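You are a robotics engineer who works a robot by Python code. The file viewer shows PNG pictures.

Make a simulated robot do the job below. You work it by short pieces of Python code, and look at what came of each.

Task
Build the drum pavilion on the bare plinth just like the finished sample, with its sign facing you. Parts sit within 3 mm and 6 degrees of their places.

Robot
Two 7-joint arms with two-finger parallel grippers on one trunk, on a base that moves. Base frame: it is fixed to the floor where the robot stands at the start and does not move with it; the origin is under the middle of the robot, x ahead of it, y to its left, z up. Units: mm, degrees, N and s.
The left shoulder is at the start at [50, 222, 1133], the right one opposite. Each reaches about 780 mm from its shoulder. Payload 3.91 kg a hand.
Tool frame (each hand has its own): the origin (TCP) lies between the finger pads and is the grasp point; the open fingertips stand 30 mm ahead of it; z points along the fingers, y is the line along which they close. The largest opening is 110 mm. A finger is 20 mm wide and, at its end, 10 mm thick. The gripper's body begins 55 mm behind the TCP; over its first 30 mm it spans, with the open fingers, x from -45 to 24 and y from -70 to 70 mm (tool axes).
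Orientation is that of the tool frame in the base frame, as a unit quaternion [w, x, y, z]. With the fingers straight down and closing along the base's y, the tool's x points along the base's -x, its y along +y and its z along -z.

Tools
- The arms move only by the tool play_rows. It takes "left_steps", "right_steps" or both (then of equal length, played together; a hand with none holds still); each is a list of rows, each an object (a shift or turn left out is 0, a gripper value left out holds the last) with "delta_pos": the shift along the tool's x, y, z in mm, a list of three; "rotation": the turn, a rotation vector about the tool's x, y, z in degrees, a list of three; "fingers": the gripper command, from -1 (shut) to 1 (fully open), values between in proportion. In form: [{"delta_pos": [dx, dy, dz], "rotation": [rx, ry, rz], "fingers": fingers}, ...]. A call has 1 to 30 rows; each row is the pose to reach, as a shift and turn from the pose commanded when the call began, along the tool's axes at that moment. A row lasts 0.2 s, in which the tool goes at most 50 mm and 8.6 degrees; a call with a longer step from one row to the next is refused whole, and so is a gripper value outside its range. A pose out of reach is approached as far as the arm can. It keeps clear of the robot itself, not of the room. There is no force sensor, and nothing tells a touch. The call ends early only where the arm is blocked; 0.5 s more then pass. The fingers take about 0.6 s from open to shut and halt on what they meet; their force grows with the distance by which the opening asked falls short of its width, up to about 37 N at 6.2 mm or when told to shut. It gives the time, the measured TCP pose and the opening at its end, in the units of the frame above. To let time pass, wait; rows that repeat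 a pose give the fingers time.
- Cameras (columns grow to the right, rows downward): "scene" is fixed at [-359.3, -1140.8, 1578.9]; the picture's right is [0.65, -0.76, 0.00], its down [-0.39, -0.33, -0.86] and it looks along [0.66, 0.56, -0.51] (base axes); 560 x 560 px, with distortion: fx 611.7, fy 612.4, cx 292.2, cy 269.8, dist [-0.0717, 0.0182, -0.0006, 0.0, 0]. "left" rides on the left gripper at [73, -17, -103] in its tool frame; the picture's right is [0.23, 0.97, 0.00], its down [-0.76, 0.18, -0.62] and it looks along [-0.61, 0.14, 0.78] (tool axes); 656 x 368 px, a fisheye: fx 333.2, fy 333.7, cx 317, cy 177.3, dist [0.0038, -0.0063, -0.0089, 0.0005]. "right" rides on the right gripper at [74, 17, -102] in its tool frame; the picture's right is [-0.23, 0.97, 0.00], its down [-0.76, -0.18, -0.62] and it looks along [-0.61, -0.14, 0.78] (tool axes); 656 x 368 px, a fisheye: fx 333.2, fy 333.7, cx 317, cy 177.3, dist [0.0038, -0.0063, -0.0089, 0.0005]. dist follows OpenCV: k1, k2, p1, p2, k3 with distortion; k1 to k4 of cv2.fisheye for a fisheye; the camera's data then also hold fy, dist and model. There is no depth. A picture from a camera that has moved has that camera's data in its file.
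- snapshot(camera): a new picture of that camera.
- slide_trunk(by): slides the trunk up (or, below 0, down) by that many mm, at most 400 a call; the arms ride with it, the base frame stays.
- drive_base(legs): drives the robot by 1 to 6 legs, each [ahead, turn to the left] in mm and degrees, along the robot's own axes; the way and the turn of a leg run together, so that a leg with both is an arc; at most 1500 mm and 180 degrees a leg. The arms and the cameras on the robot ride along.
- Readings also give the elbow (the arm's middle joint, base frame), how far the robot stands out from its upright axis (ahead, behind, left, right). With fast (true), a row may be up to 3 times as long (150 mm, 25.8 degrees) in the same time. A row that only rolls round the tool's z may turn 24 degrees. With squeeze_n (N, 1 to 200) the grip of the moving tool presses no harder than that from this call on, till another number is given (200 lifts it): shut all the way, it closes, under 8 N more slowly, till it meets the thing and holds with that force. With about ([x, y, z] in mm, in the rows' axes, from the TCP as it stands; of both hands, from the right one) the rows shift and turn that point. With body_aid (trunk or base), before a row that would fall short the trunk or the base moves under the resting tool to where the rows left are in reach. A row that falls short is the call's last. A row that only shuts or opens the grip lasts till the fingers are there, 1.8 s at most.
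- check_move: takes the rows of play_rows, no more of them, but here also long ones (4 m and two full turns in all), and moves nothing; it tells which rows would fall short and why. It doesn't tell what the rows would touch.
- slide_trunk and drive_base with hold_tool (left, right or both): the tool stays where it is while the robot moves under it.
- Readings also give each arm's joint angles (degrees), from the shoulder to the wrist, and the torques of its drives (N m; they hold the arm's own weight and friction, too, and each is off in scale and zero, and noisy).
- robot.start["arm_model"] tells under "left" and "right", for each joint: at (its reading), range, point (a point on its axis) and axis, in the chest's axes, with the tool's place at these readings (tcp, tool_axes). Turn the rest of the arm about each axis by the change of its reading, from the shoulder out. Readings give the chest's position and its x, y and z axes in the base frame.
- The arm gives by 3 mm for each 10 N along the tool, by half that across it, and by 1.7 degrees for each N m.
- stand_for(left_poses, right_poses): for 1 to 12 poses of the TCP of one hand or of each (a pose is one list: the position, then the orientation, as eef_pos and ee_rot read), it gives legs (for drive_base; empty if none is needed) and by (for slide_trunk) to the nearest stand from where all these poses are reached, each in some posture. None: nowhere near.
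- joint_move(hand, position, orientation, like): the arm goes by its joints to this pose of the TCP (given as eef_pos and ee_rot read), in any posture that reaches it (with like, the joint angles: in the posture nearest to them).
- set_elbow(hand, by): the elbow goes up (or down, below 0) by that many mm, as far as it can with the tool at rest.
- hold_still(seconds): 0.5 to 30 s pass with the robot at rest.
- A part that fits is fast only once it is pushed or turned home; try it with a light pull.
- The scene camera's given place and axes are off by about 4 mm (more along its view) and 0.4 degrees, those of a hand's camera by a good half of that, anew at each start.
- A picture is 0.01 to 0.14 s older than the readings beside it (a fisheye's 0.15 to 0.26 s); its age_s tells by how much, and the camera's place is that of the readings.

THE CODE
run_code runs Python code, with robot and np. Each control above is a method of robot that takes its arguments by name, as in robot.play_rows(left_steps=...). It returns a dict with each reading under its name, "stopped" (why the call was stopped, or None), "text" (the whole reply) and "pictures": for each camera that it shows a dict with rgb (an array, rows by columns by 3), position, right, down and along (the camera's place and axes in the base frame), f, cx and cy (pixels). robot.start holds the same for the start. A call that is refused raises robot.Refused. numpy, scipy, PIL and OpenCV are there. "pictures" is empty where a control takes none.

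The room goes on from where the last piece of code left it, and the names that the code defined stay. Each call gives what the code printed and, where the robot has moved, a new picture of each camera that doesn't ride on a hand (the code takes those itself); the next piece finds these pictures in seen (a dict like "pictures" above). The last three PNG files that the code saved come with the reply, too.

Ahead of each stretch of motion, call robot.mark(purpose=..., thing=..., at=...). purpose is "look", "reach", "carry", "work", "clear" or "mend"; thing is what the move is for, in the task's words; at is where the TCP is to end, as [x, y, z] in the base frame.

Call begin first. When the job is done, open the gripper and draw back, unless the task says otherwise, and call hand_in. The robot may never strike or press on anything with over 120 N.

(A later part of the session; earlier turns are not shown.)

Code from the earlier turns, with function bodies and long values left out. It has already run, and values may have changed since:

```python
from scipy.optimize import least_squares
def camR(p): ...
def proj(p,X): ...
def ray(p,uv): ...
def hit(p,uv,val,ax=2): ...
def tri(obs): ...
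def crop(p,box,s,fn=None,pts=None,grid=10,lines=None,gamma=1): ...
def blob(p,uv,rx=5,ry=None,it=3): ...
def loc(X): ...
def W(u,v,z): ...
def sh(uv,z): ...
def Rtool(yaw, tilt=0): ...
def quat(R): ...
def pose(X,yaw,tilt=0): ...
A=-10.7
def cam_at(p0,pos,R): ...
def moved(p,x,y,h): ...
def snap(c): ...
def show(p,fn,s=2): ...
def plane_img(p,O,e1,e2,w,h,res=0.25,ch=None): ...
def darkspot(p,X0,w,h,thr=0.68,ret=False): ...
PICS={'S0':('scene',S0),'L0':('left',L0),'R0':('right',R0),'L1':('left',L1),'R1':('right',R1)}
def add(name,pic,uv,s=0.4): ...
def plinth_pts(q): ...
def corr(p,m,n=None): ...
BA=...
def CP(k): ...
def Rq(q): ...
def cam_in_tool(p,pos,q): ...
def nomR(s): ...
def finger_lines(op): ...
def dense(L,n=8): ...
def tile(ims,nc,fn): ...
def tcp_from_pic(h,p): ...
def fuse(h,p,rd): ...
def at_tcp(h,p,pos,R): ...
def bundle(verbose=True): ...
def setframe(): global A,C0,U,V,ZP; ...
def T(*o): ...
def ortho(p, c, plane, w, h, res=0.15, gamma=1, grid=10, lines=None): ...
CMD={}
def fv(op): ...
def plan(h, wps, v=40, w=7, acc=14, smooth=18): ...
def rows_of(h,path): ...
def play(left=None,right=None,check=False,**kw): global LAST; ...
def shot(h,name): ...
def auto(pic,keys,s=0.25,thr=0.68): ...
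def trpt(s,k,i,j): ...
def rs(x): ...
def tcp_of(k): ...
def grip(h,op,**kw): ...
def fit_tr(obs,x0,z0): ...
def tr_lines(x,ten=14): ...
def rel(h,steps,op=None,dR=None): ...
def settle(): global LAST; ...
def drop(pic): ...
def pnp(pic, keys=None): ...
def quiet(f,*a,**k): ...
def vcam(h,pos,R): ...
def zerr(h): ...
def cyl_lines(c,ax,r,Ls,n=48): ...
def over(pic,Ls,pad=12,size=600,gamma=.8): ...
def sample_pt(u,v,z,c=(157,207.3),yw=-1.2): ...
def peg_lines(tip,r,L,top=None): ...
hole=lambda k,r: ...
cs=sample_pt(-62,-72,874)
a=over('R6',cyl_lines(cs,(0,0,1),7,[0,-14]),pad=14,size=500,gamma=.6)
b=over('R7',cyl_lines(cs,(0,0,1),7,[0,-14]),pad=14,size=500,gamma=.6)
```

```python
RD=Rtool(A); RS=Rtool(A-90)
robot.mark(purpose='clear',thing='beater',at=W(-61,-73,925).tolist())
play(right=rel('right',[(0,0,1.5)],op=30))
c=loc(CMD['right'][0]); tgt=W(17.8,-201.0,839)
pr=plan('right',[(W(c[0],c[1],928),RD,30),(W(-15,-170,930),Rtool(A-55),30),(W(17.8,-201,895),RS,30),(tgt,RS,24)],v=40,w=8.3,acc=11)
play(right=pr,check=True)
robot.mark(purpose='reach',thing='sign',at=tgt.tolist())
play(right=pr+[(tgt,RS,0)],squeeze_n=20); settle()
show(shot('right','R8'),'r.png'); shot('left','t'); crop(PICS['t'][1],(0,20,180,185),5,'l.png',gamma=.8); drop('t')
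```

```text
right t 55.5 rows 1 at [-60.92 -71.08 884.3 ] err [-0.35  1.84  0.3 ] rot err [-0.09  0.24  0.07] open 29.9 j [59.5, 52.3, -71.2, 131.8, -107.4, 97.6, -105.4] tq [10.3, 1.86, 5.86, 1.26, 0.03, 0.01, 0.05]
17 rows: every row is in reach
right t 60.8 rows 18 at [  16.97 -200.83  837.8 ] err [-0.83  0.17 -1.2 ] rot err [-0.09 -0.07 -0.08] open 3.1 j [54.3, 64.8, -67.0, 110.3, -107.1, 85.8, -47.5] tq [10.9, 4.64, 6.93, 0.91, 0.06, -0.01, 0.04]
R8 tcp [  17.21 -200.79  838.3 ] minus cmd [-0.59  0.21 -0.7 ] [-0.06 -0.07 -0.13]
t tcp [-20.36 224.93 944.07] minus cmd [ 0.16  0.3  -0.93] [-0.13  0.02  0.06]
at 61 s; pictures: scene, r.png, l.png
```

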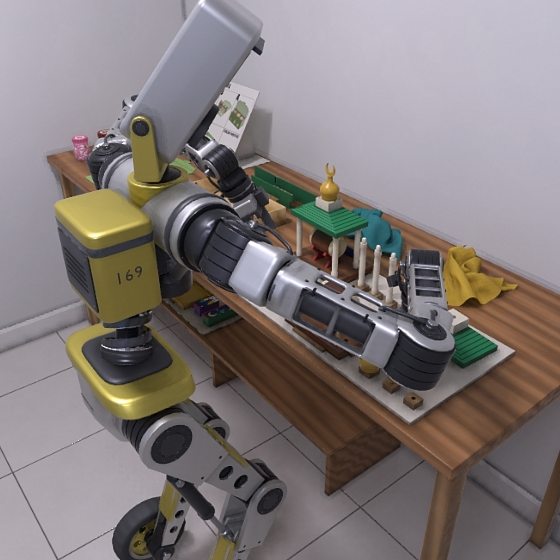

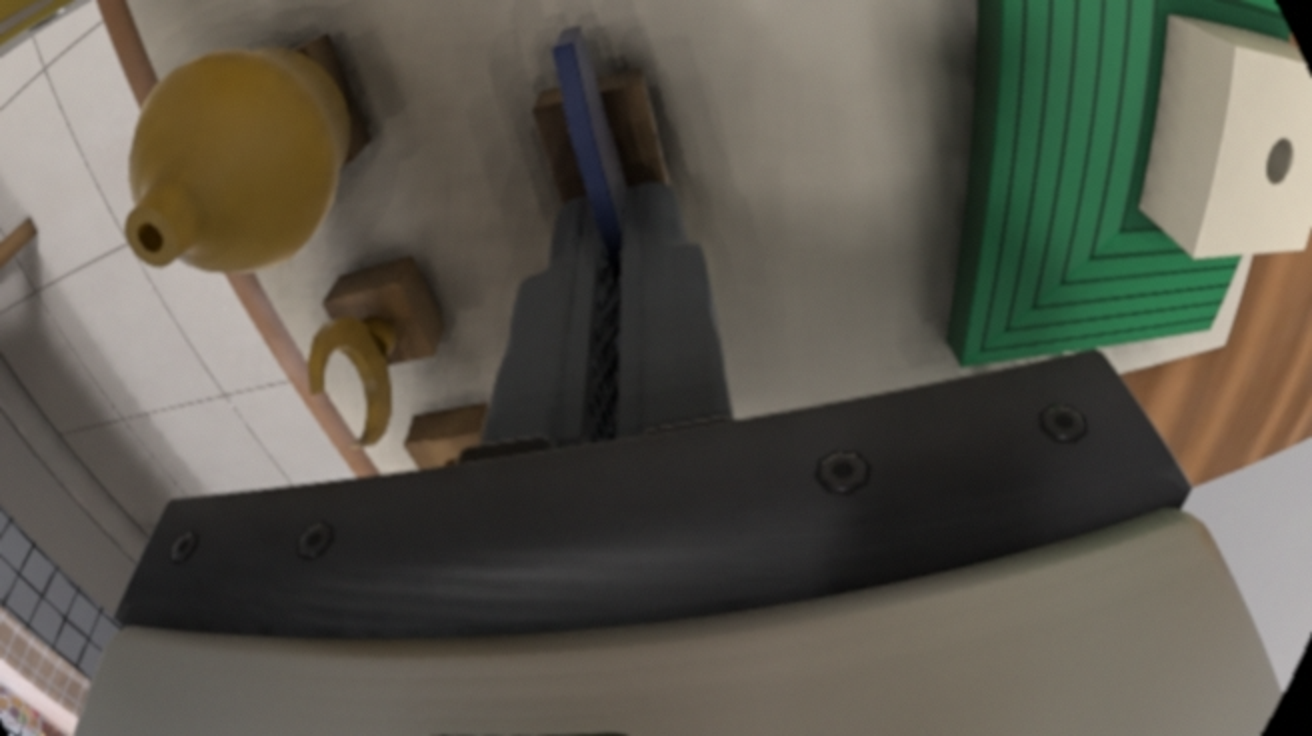

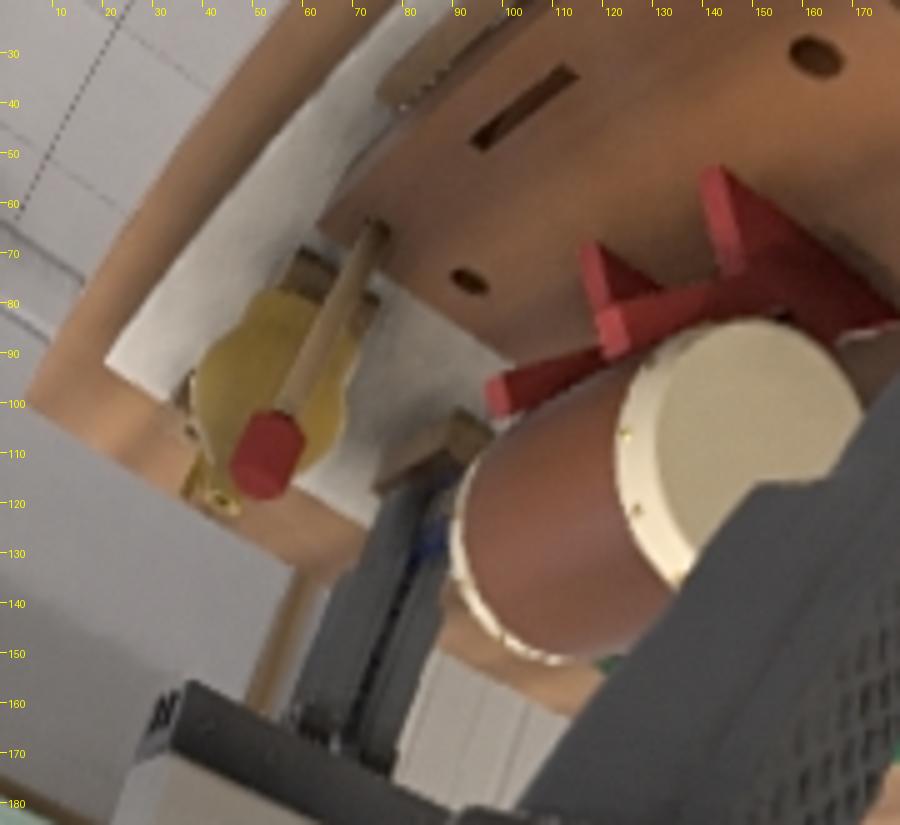

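```python
add('dometop','R8',(74.7,118),0.5); add('roofhole','R8',(639.3,80.5),0.6)
robot.mark(purpose='carry',thing='sign',at=W(-62,0,843).tolist())
pr=plan('right',[(W(17.8,-201,900),),(W(-10,-160,955),),(W(-61.4,-40,958),),(W(-61.4,-0.8,935),),(W(-61.4,-0.8,865),)],v=40,acc=10)
play(right=pr,check=True)
play(right=pr); settle()
show(shot('right','R9'),'r.png'); shot('left','L14')
tile([crop(PICS['R9'][1],(255,0,345,130),6,gamma=.6),crop(PICS['L14'][1],(60,0,150,130),6,gamma=.6)],2,'a.png')
```

```text
14 rows: every row is in reach
right t 64.4 rows 14 at [-61.85  -0.03 863.  ] err [-0.45  0.77 -2.  ] rot err [-0.09 -0.07 -0.08] open 3.2 j [68.5, 37.9, -85.4, 126.7, -108.9, 93.0, -3.0] tq [11.35, 0.36, 5.86, 0.88, -0.1, -0.08, -0.01]
R9 tcp [-61.52   0.23 863.88] minus cmd [-0.12  1.03 -1.12] [-0.04 -0.15 -0.15]
L14 tcp [-20.36 224.99 944.07] minus cmd [ 0.15  0.36 -0.93] [-0.16  0.09  0.04]
at 65 s; pictures: scene, r.png, a.png
```

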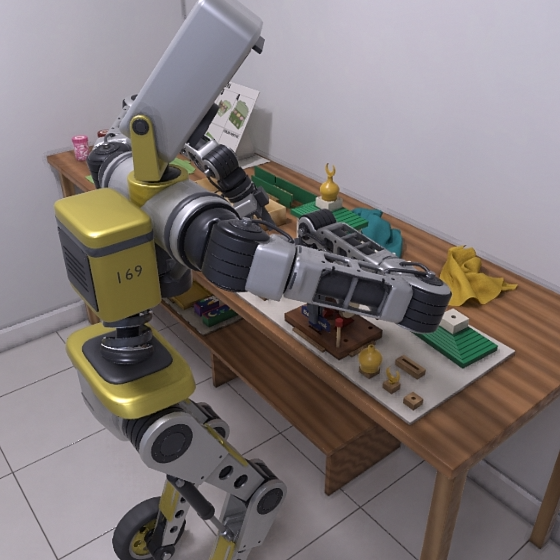

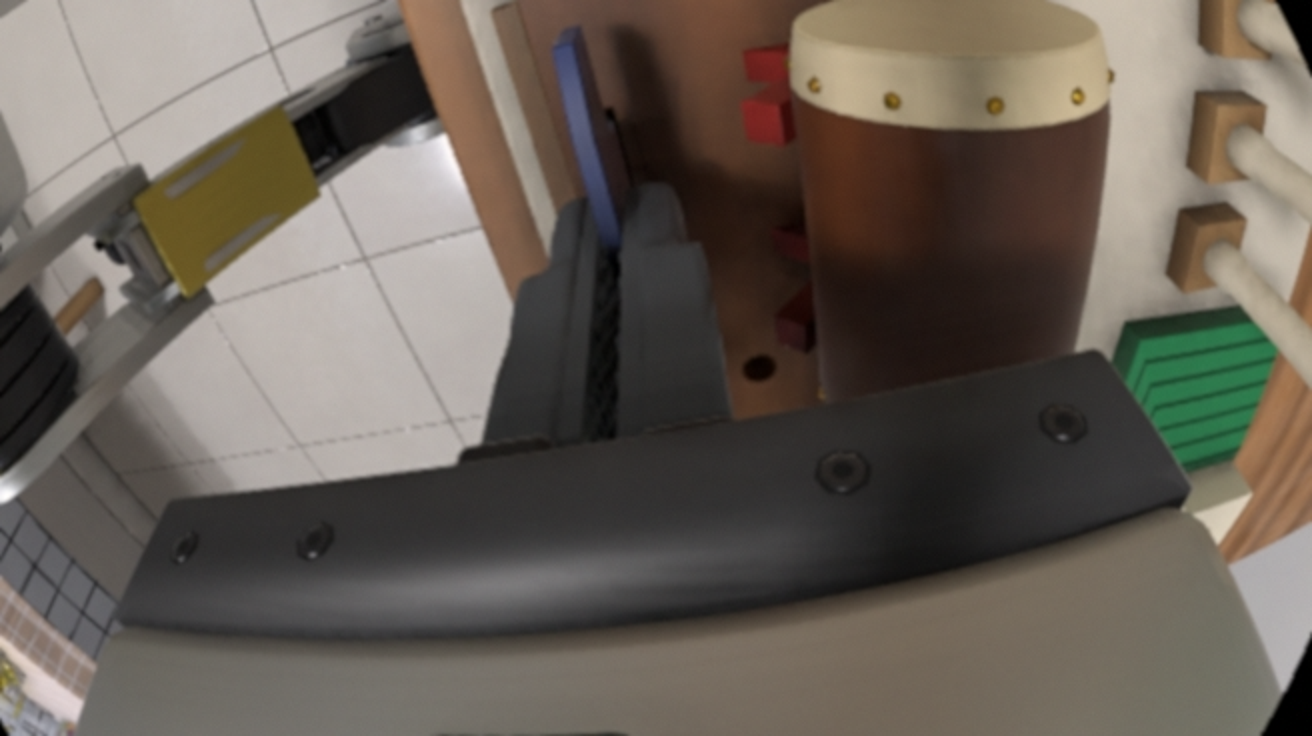

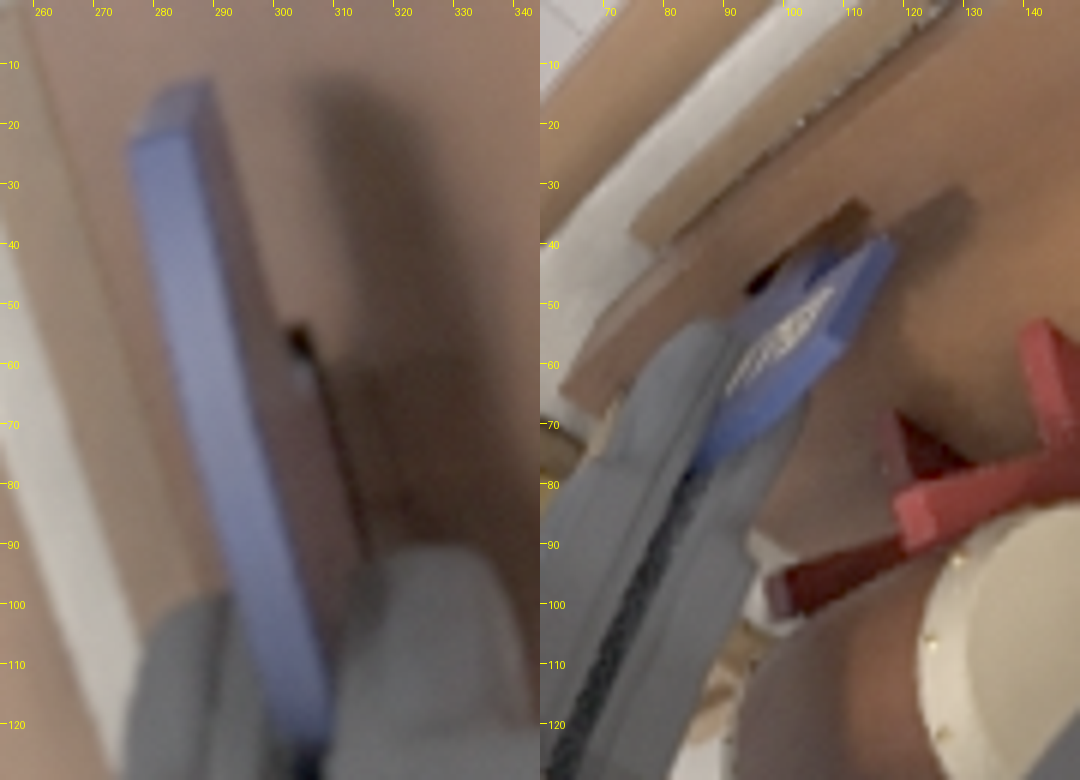

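```python
auto('R9',['NR']); quiet(auto,'L14',['NL','FL']); shot('scene','S2')
bundle(['R8','R9','L14']); setframe()
t8=loc(tcp_of('R8')[0]); t9=loc(tcp_of('R9')[0]); print(t8,t9,loc(CMD['right'][0]))
def sign_lines(c,th=4,w=44,tw=20,tl=14,h1=19.5,h2=26,w2=29):
    pr=[(-tw,-tl),(-tw,0),(-w,0),(-w,h1),(-w2,h2),(w2,h2),(w,h1),(w,0),(tw,0),(tw,-tl),(-tw,-tl)]
    return [np.array([W(*q) for q in dense([np.array(c)+[s*th/2,a,z] for a,z in pr],4)]) for s in(-1,1)]
def slot_lines(c,a,b): return [np.array([W(*q) for q in dense([np.array(c)+[i*a/2,j*b/2,0] for i,j in((1,1),(1,-1),(-1,-1),(-1,1),(1,1))])])]
c8=np.array([17.3,-200.4,804.3]); c9=c8-t8+t9; print(c9,loc(BA['X']['SG']))
Ls=sign_lines(c9)+slot_lines(loc(BA['X']['SG']),5,41)
tile([over('R9',Ls,pad=5,size=800,gamma=.6),over('L14',Ls,pad=5,size=800,gamma=.6)],2,'a.png')
tile([over('S2',Ls,pad=5,size=500,gamma=.6),over('R8',sign_lines(c8),pad=5,size=500,gamma=.6),over('L4',sign_lines(c8),pad=5,size=500,gamma=.6),over('R6',sign_lines(c8),pad=5,size=500,gamma=.6)],2,'b.png')
```

```text
R9 NR [379.28 183.56] off [0.01 0.61 0.  ] [10.  10.4]
cost 52.5 245 finger [ 9.63  0.79 29.55]
q [ 535.31 -500.26  808.8   -10.65   36.     68.12   24.07  -61.86  -61.98  -72.12] sd [0.3  0.24 0.67 0.07]
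scene [ 0.68 -0.5   1.12 -0.07 -0.33 -0.1   0.  ] sd [2.98 3.04 2.82 0.13 0.12 0.15]
left [ 0.59 -1.42 -6.13 -0.09  0.01  0.07 -0.01] sd [0.23 0.44 0.65 0.08 0.06 0.06]
right [ 2.01  3.52  6.94 -0.14  0.08  0.01  0.01] sd [0.26 0.48 0.66 0.1  0.08 0.06]
R8 [ 0.8   0.1  -0.02 -0.   -0.03 -0.  ] worst (0.2, 'roofhole')
R9 [-0.18 -0.28  0.26 -0.01  0.01 -0.  ] worst (0.03, 'NR')
L14 [-0.4  -0.03  0.15 -0.01  0.01 -0.01] worst (0.15, 'NL')
[  18.18 -200.54  838.27] [-61.57  -0.14 864.16] [-61.32  -0.83 865.  ]
[-62.45   0.01 830.19] [-61.86   0.   808.8 ]
at 65 s; pictures: a.png, b.png
```

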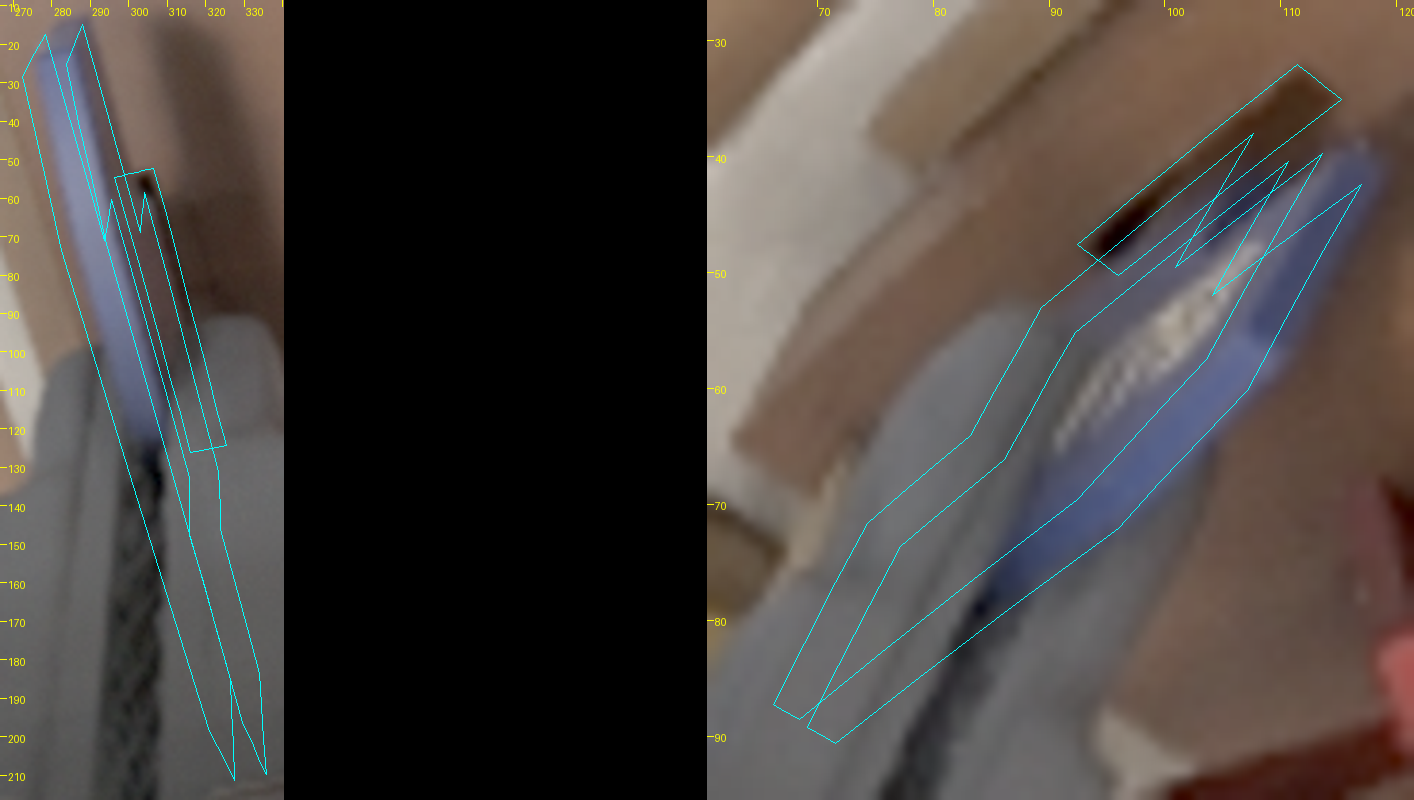

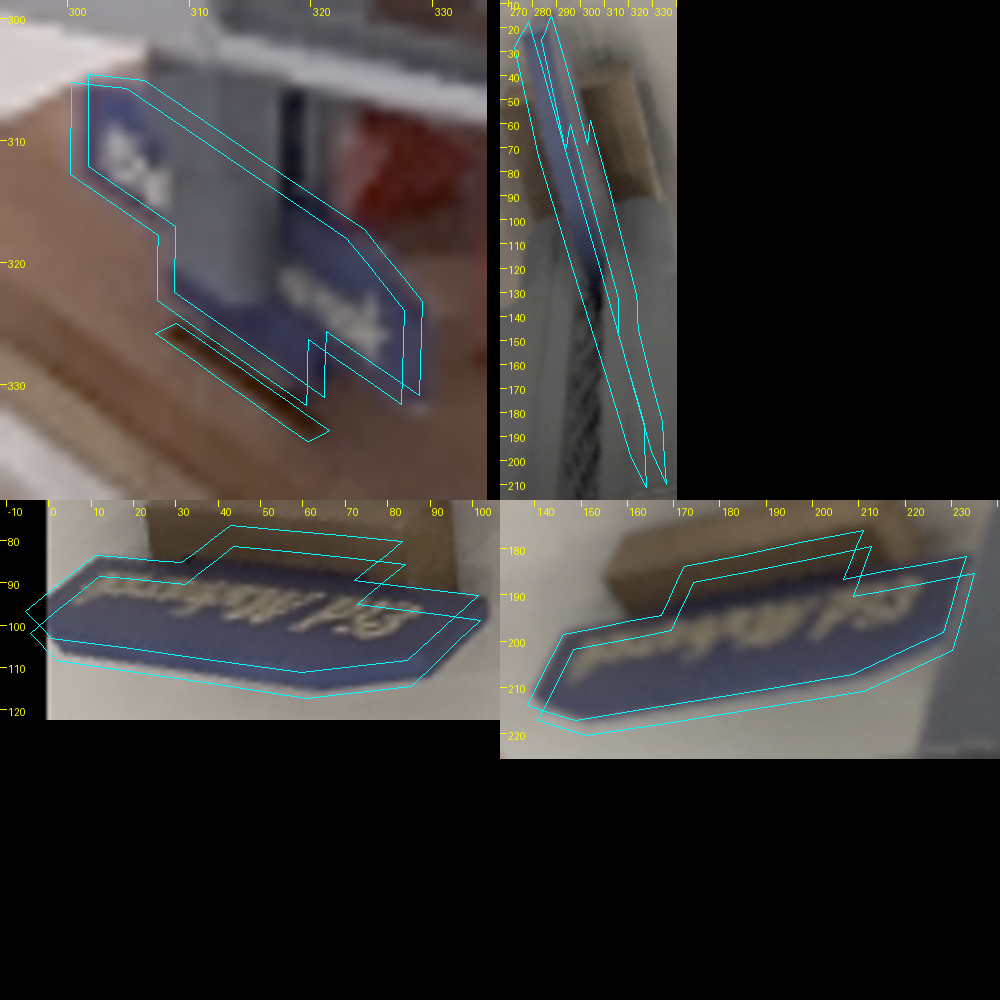

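```python
tile([crop(PICS['R9'][1],(268,5,320,75),11,gamma=.6),crop(PICS['L14'][1],(85,25,130,70),16,gamma=.6)],2,'a.png')
tile([crop(PICS['R6'][1],(132,172,242,225),11,gamma=.6),crop(PICS['L1'][1],(75,55,145,85),17,gamma=.6)],1,'b.png')
tile([crop(PICS['L4'][1],(0,75,110,122),11,gamma=.6),crop(PICS['R1'][1],(390,45,495,85),11,gamma=.6)],1,'c.png')
```

```text
at 65 s; pictures: a.png, b.png, c.png
```

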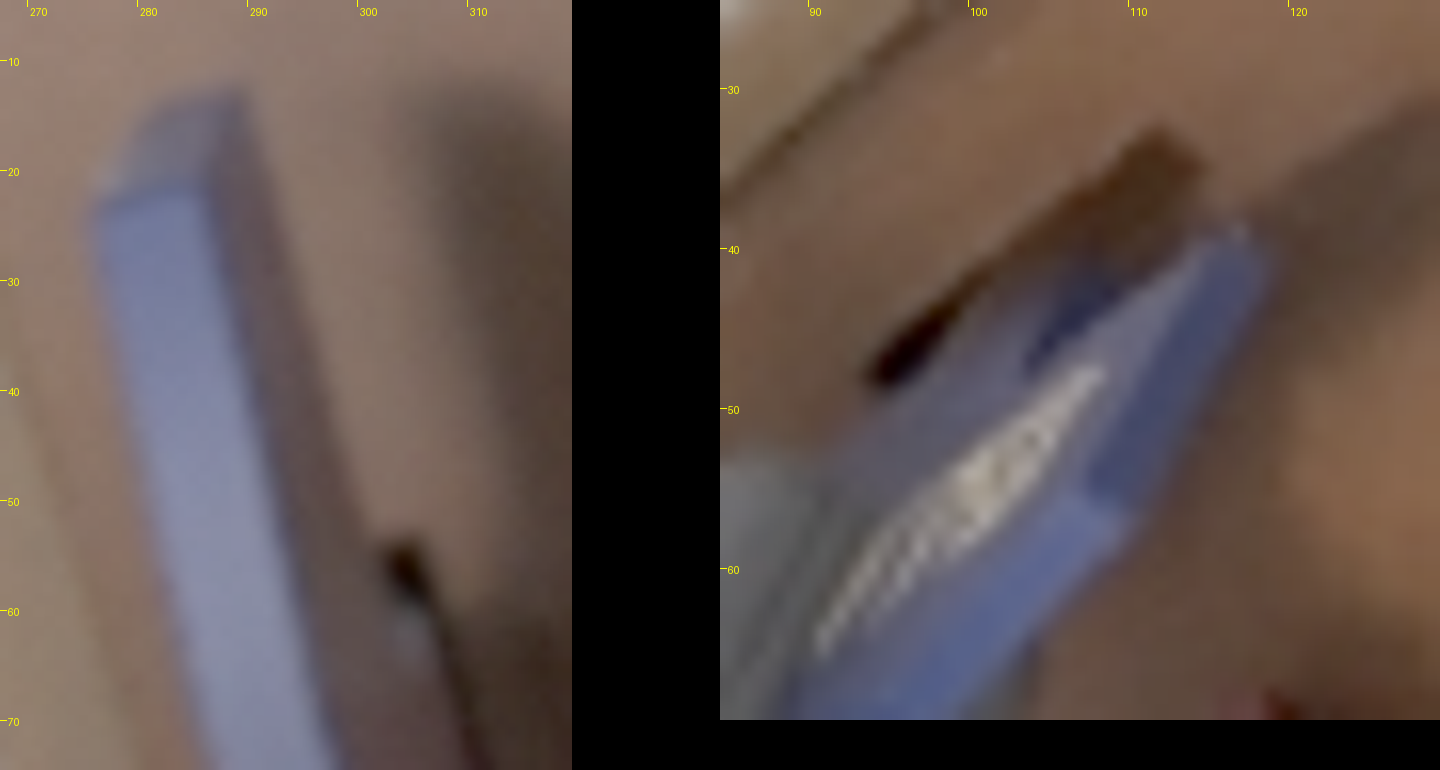

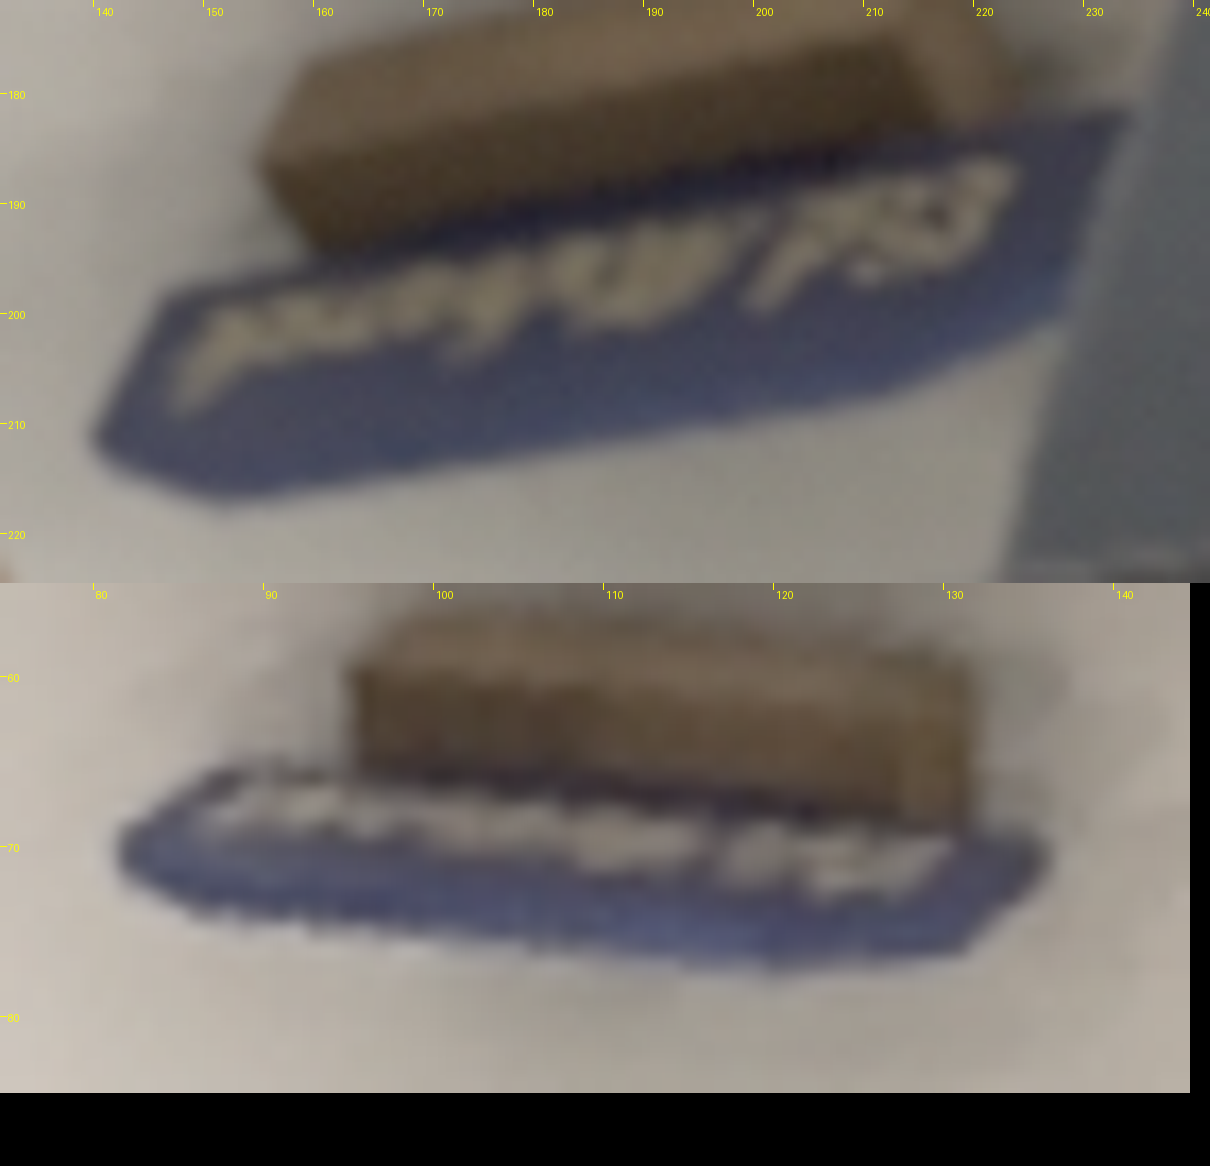

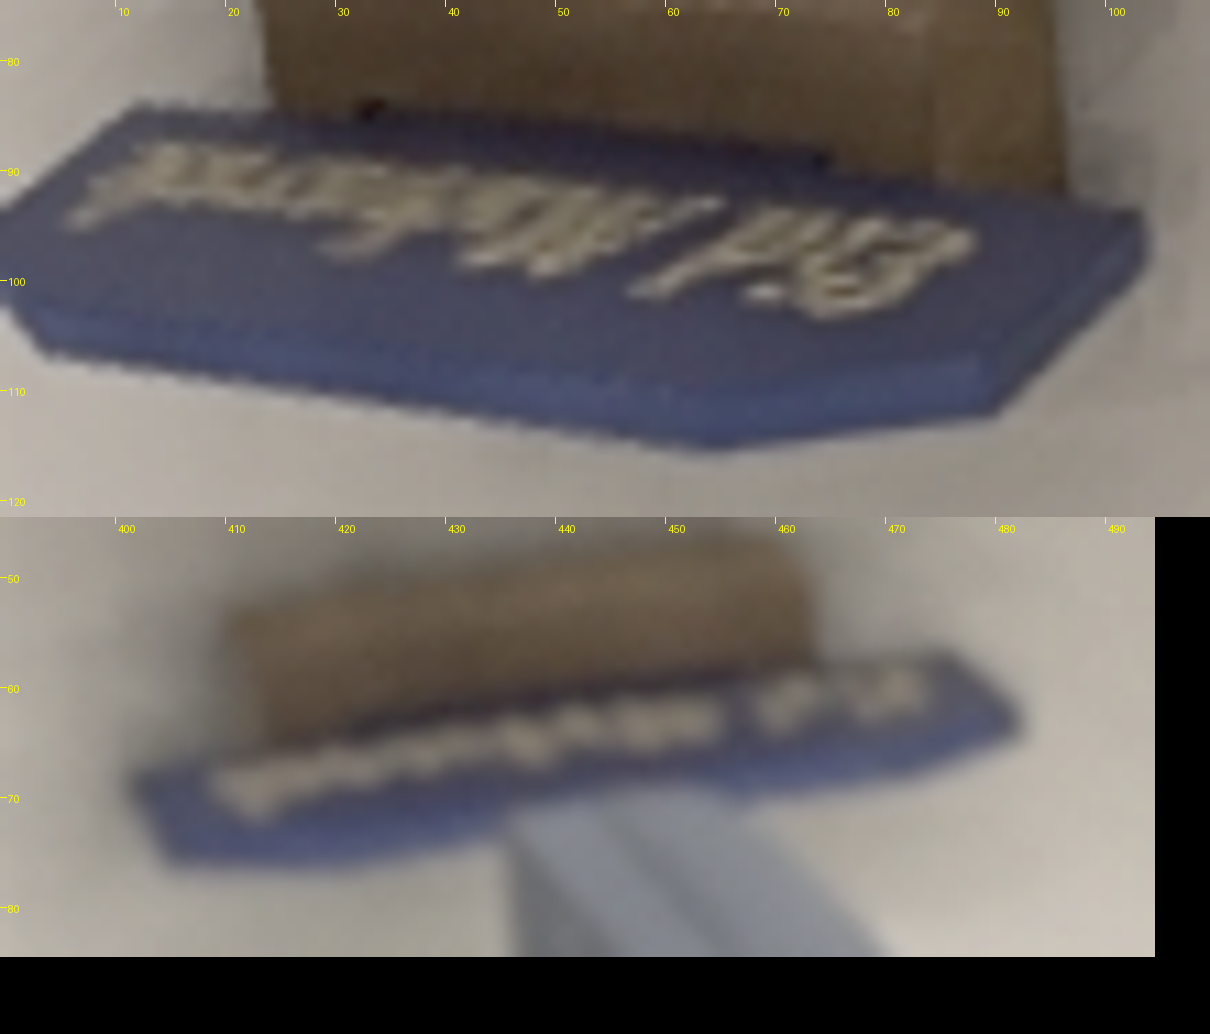

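```python
def px(x0,y0,s,X,Y): return (x0+X/s-.5,y0+Y/s-.5)
# (state, pic, kind, side u, side v, uv)
SO=[(0,'R6','b',-1,-1,px(132,172,11,163,293)),(0,'R6','b',-1,1,px(132,172,11,1135,100)),(0,'R6','h',-1,-1,px(132,172,11,88,430)),
(0,'L4','b',-1,-1,px(0,75,11,135,100)),(0,'L4','b',-1,1,px(0,75,11,1142,208)),(0,'L4','b',1,1,px(0,75,11,1152,262)),(0,'L4','h',1,1,px(0,75,11,995,416)),(0,'L4','h',-1,1,px(0,75,11,983,358)),
(0,'R1','b',-1,-1,px(390,45,11,122,770-517)),(0,'R1','b',-1,1,px(390,45,11,952,647-517)),(0,'R1','h',1,1,px(390,45,11,1026,735-517)),(0,'R1','h',1,-1,px(390,45,11,168,868-517)),
(0,'L1','b',-1,-1,px(75,55,17,212,768-583)),(0,'L1','b',-1,1,px(75,55,17,1040,832-583)),
(1,'R9','b',1,1,px(268,5,11,247,87)),(1,'R9','b',-1,1,px(268,5,11,150,108)),(1,'R9','h',-1,1,px(268,5,11,88,212)),(1,'R9','h',1,1,px(268,5,11,198,185)),
(1,'L14','b',1,1,px(85,25,16,1275-720,252)),(1,'L14','b',-1,1,px(85,25,16,1228-720,217)),(1,'L14','h',1,1,px(85,25,16,1138-720,528)),(1,'L14','h',-1,1,px(85,25,16,1085-720,488))]
def f(x):
    w,h,th=x[:3]; o=[]
    for st,pic,k,i,j,uv in SO:
        o.append(proj(CP(pic),W(*(x[3+3*st:6+3*st]+[i*th/2,j*w,h if k=='h' else 0])))[0]-uv)
    o.append((x[6:9]-x[3:6]-(t9-t8))/1.0)
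    return np.concatenate(o)
s=least_squares(f,[44,18,4,*c8,*c9],loss='soft_l1',f_scale=.5); print(s.x,s.fun)
Ls=sign_lines(s.x[6:9],th=s.x[2],w=s.x[0],h1=s.x[1],h2=24,tl=14)+slot_lines(loc(BA['X']['SG']),5,41)
tile([crop(PICS['R9'][1],(268,5,330,100),8,gamma=.6,lines=[proj(CP('R9'),L) for L in Ls]),crop(PICS['L14'][1],(85,25,130,70),16,gamma=.6,lines=[proj(CP('L14'),L) for L in Ls])],2,'a.png')
```

```text
[  44.81   17.84    3.57   17.89 -200.56  802.56  -61.6    -0.21  828.17] [ 0.29 -0.1   0.03  0.25 -0.1   1.28  0.23 -0.18  0.36 -0.36 -0.01 -0.14 -0.34 -0.07 -0.03 -0.18 -0.1   0.44 -0.02 -0.15 -0.08  0.33 -0.1   0.56  0.16 -0.19
  0.42  0.34 -0.38 -0.23 -0.21  0.07  0.59 -0.09  0.42 -0.19 -0.34  0.54 -0.38  0.34 -0.74 -0.64 -0.56 -0.52  0.26 -0.06 -0.28]
at 65 s; pictures: a.png
```

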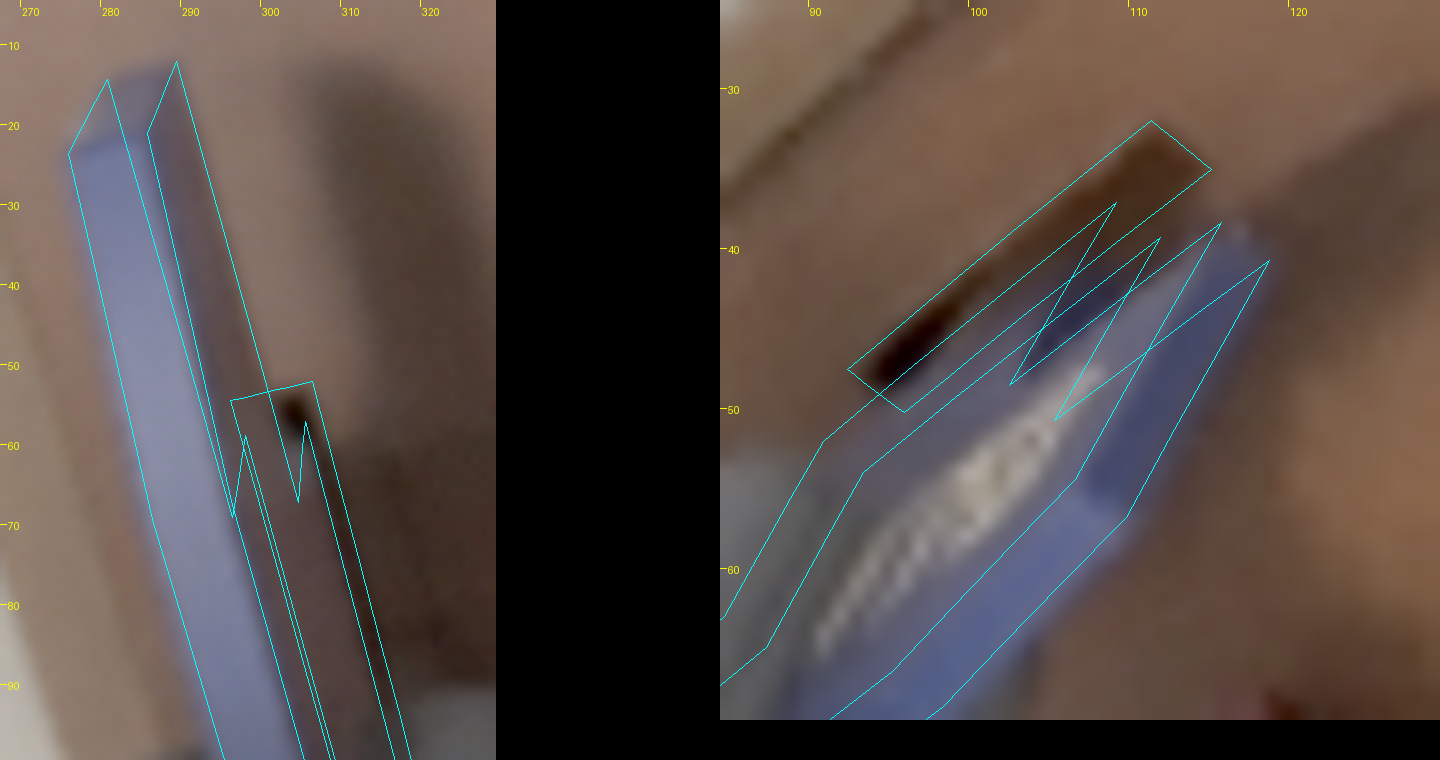

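```python
play(right=rel('right',[(-.45,.15,-2),(-.45,.15,-5),(-.45,.15,-8),(-.45,.15,-11)]))
if zerr('right')<0.8:
    play(right=rel('right',[(0,0,-4),(0,0,-8),(0,0,-11)]))
settle()
shot('right','R10'); quiet(auto,'R10',['NR']); t10=loc(pnp('R10')); shot('left','t')
print('board bottom',828.17+t10[2]-t9[2],ZP)
tile([crop(PICS['R9'][1],(255,0,345,130),5,gamma=.6),crop(PICS['R10'][1],(255,0,345,130),5,gamma=.6),crop(PICS['t'][1],(70,10,140,100),7,gamma=.6)],3,'a.png'); drop('t')
```

```text
right t 66.0 rows 4 at [-61.78   0.04 853.6 ] err [-0.02  0.72 -0.4 ] rot err [-0.09 -0.07 -0.08] open 3.2 j [67.4, 37.9, -86.4, 126.0, -110.6, 92.0, -3.4] tq [11.44, 1.02, 5.98, 1.25, -0.07, -0.04, 0.04]
right t 66.8 rows 3 at [-60.85   1.03 845.1 ] err [0.92 1.71 2.1 ] rot err [-0.09 -0.07 -0.08] open 3.2 j [66.4, 37.8, -87.2, 125.3, -112.1, 91.1, -3.8] tq [9.86, 0.05, 4.69, 0.75, -0.19, -0.22, -0.02]
R10 tcp [-60.54   1.14 844.42] minus cmd [1.23 1.82 1.42] [-0.06 -0.16 -0.09]
R10 pnp tcp [-61.66  -0.43 845.9 ] minus cmd [0.11 0.25 2.9 ] res 0.22
t tcp [-20.55 224.93 944.03] minus cmd [-0.04  0.32 -0.97] [-0.13  0.02  0.06]
board bottom 809.9051333646995 808.7989877600919
at 67 s; pictures: scene, a.png
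```

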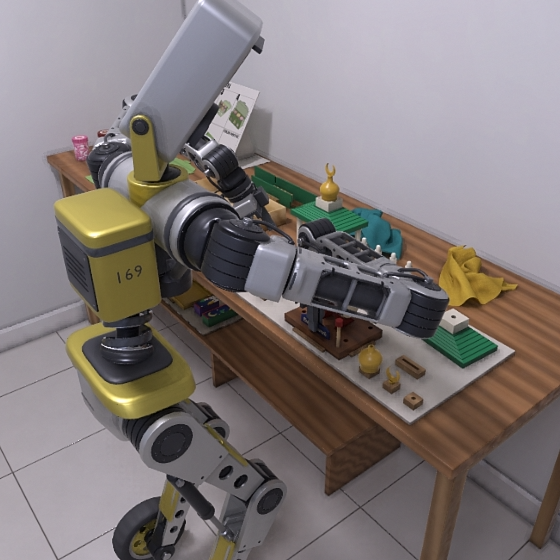

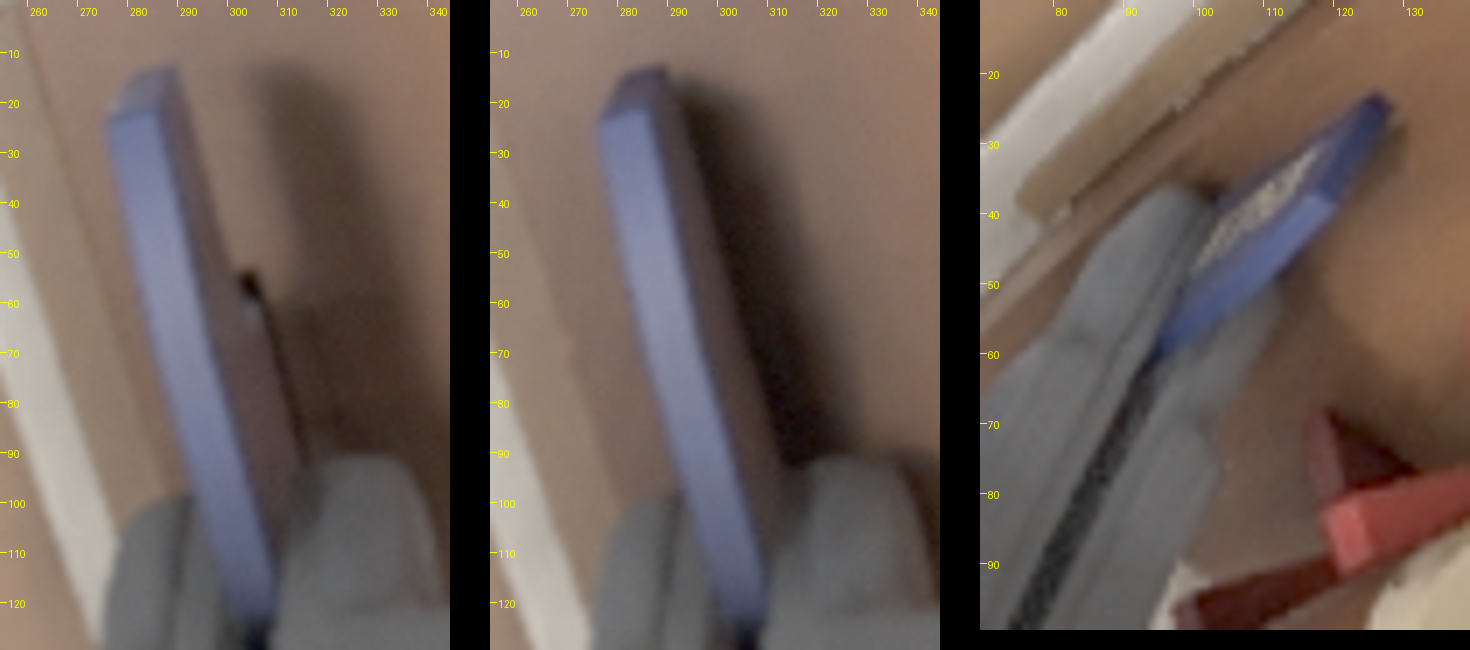

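```python
quiet(auto,'L9',['FL']); add('p2top','L9',(20.3,326.5),1.0); quiet(pnp,'L9')
def post_lines(u,v,z0,top=None):
    # z0: underside of the lower collar
    Ls=[]
    for r,zs in ((4.7,(-13,114,126)),(8,(0,10,104,114))):
        for z in zs:
            k=0 if top is None else z/114
            c=np.array([u,v,z0+z])+(0 if top is None else k*np.r_[np.array(top)-[u,v],0])
            Ls+=cyl_lines(c,(0,0,1),r,[0])
    return Ls
tile([ortho(CP(k),(148.6,6,865),'vz',200,160,.28,gamma=1.3) for k in ('L9','L12','S0','R4')],2,'a.png')
over('L9',post_lines(148.7,28.7,802.5),size=1000,gamma=1.2).save('b.png')
```

```text
at 67 s; pictures: a.png, b.png
```

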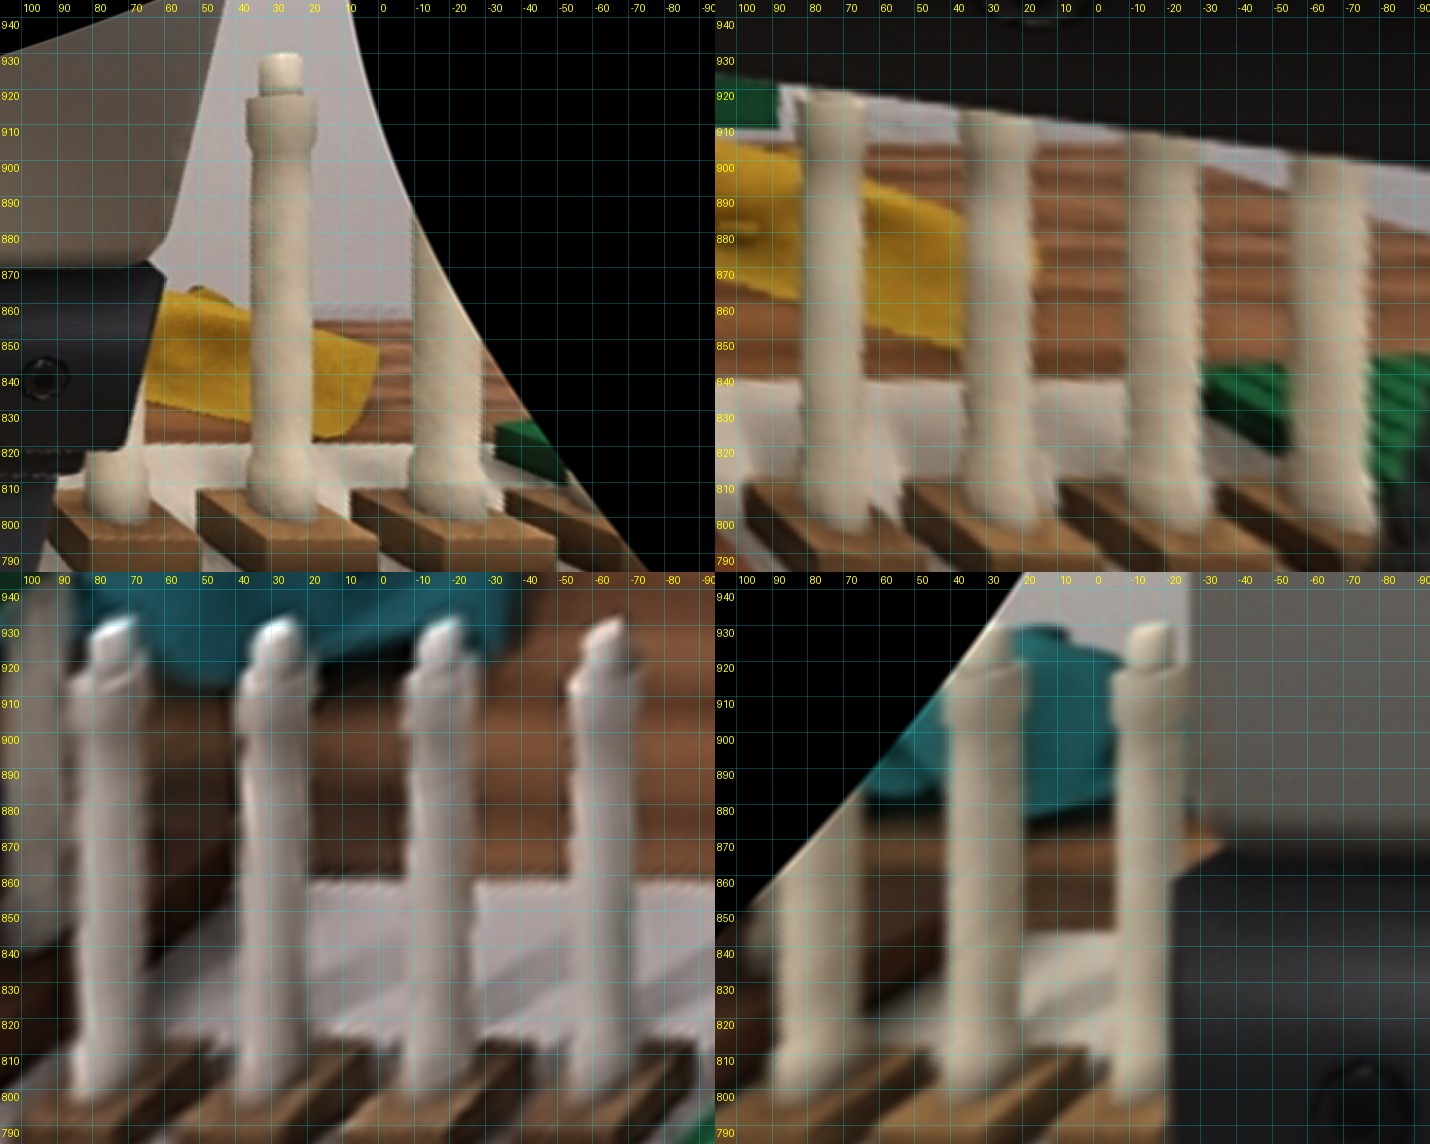

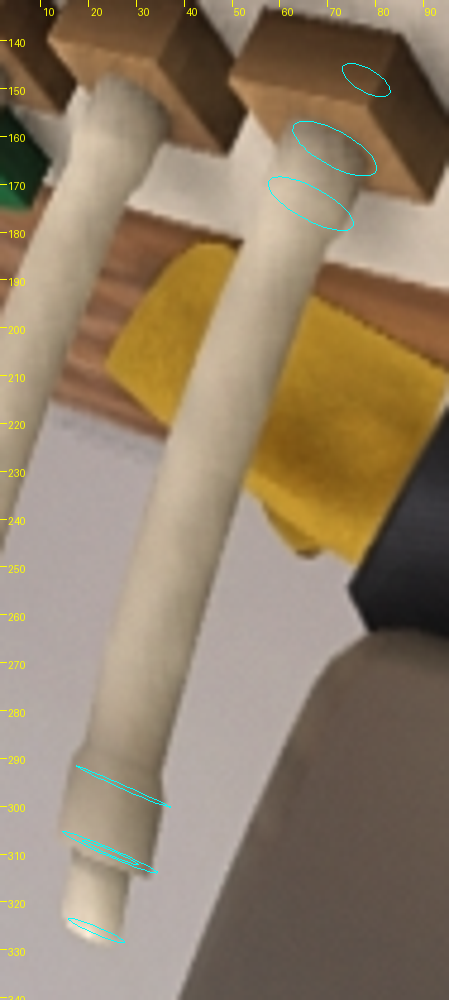

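```python
RD=Rtool(A)
robot.mark(purpose='clear',thing='sign',at=W(-62,0,940).tolist())
play(right=rel('right',[(0,0,1.5)],op=18))
c=loc(CMD['right'][0])
pr=plan('right',[(W(c[0],c[1],935),None,18),(W(30,30,985),Rtool(A-50),30),(W(140,71,990),RD,34),(W(149.3,74.2,968),RD,34)],v=40,w=8.3,acc=11)
play(right=pr,check=True)
robot.mark(purpose='reach',thing='first post',at=W(149,75,925).tolist())
play(right=pr); settle()
show(shot('right','R11'),'r.png'); show(shot('left','L15'),'l.png')
```

```text
right t 68.1 rows 1 at [-61.15   0.97 845.2 ] err [0.62 1.65 0.7 ] rot err [-0.02 -0.16 -0.08] open 18.1 j [66.4, 37.8, -87.2, 125.4, -112.1, 91.1, -3.7] tq [12.25, 1.07, 6.11, 1.41, 0.03, -0.02, 0.05]
18 rows: every row is in reach
right t 72.2 rows 18 at [149.35  75.27 966.9 ] err [ 0.05  1.07 -1.1 ] rot err [-0.09  0.24  0.33] open 34.0 j [88.4, 9.4, -82.2, 65.9, -94.3, 96.5, -124.8] tq [18.05, 0.38, 6.64, 0.33, -0.03, -0.06, 0.09]
R11 tcp [149.75  75.47 966.77] minus cmd [ 0.45  1.27 -1.23] [0.04 0.19 0.26]
L15 tcp [-20.36 224.97 944.07] minus cmd [ 0.15  0.36 -0.93] [-0.16  0.09  0.04]
at 73 s; pictures: scene, r.png, l.png
```

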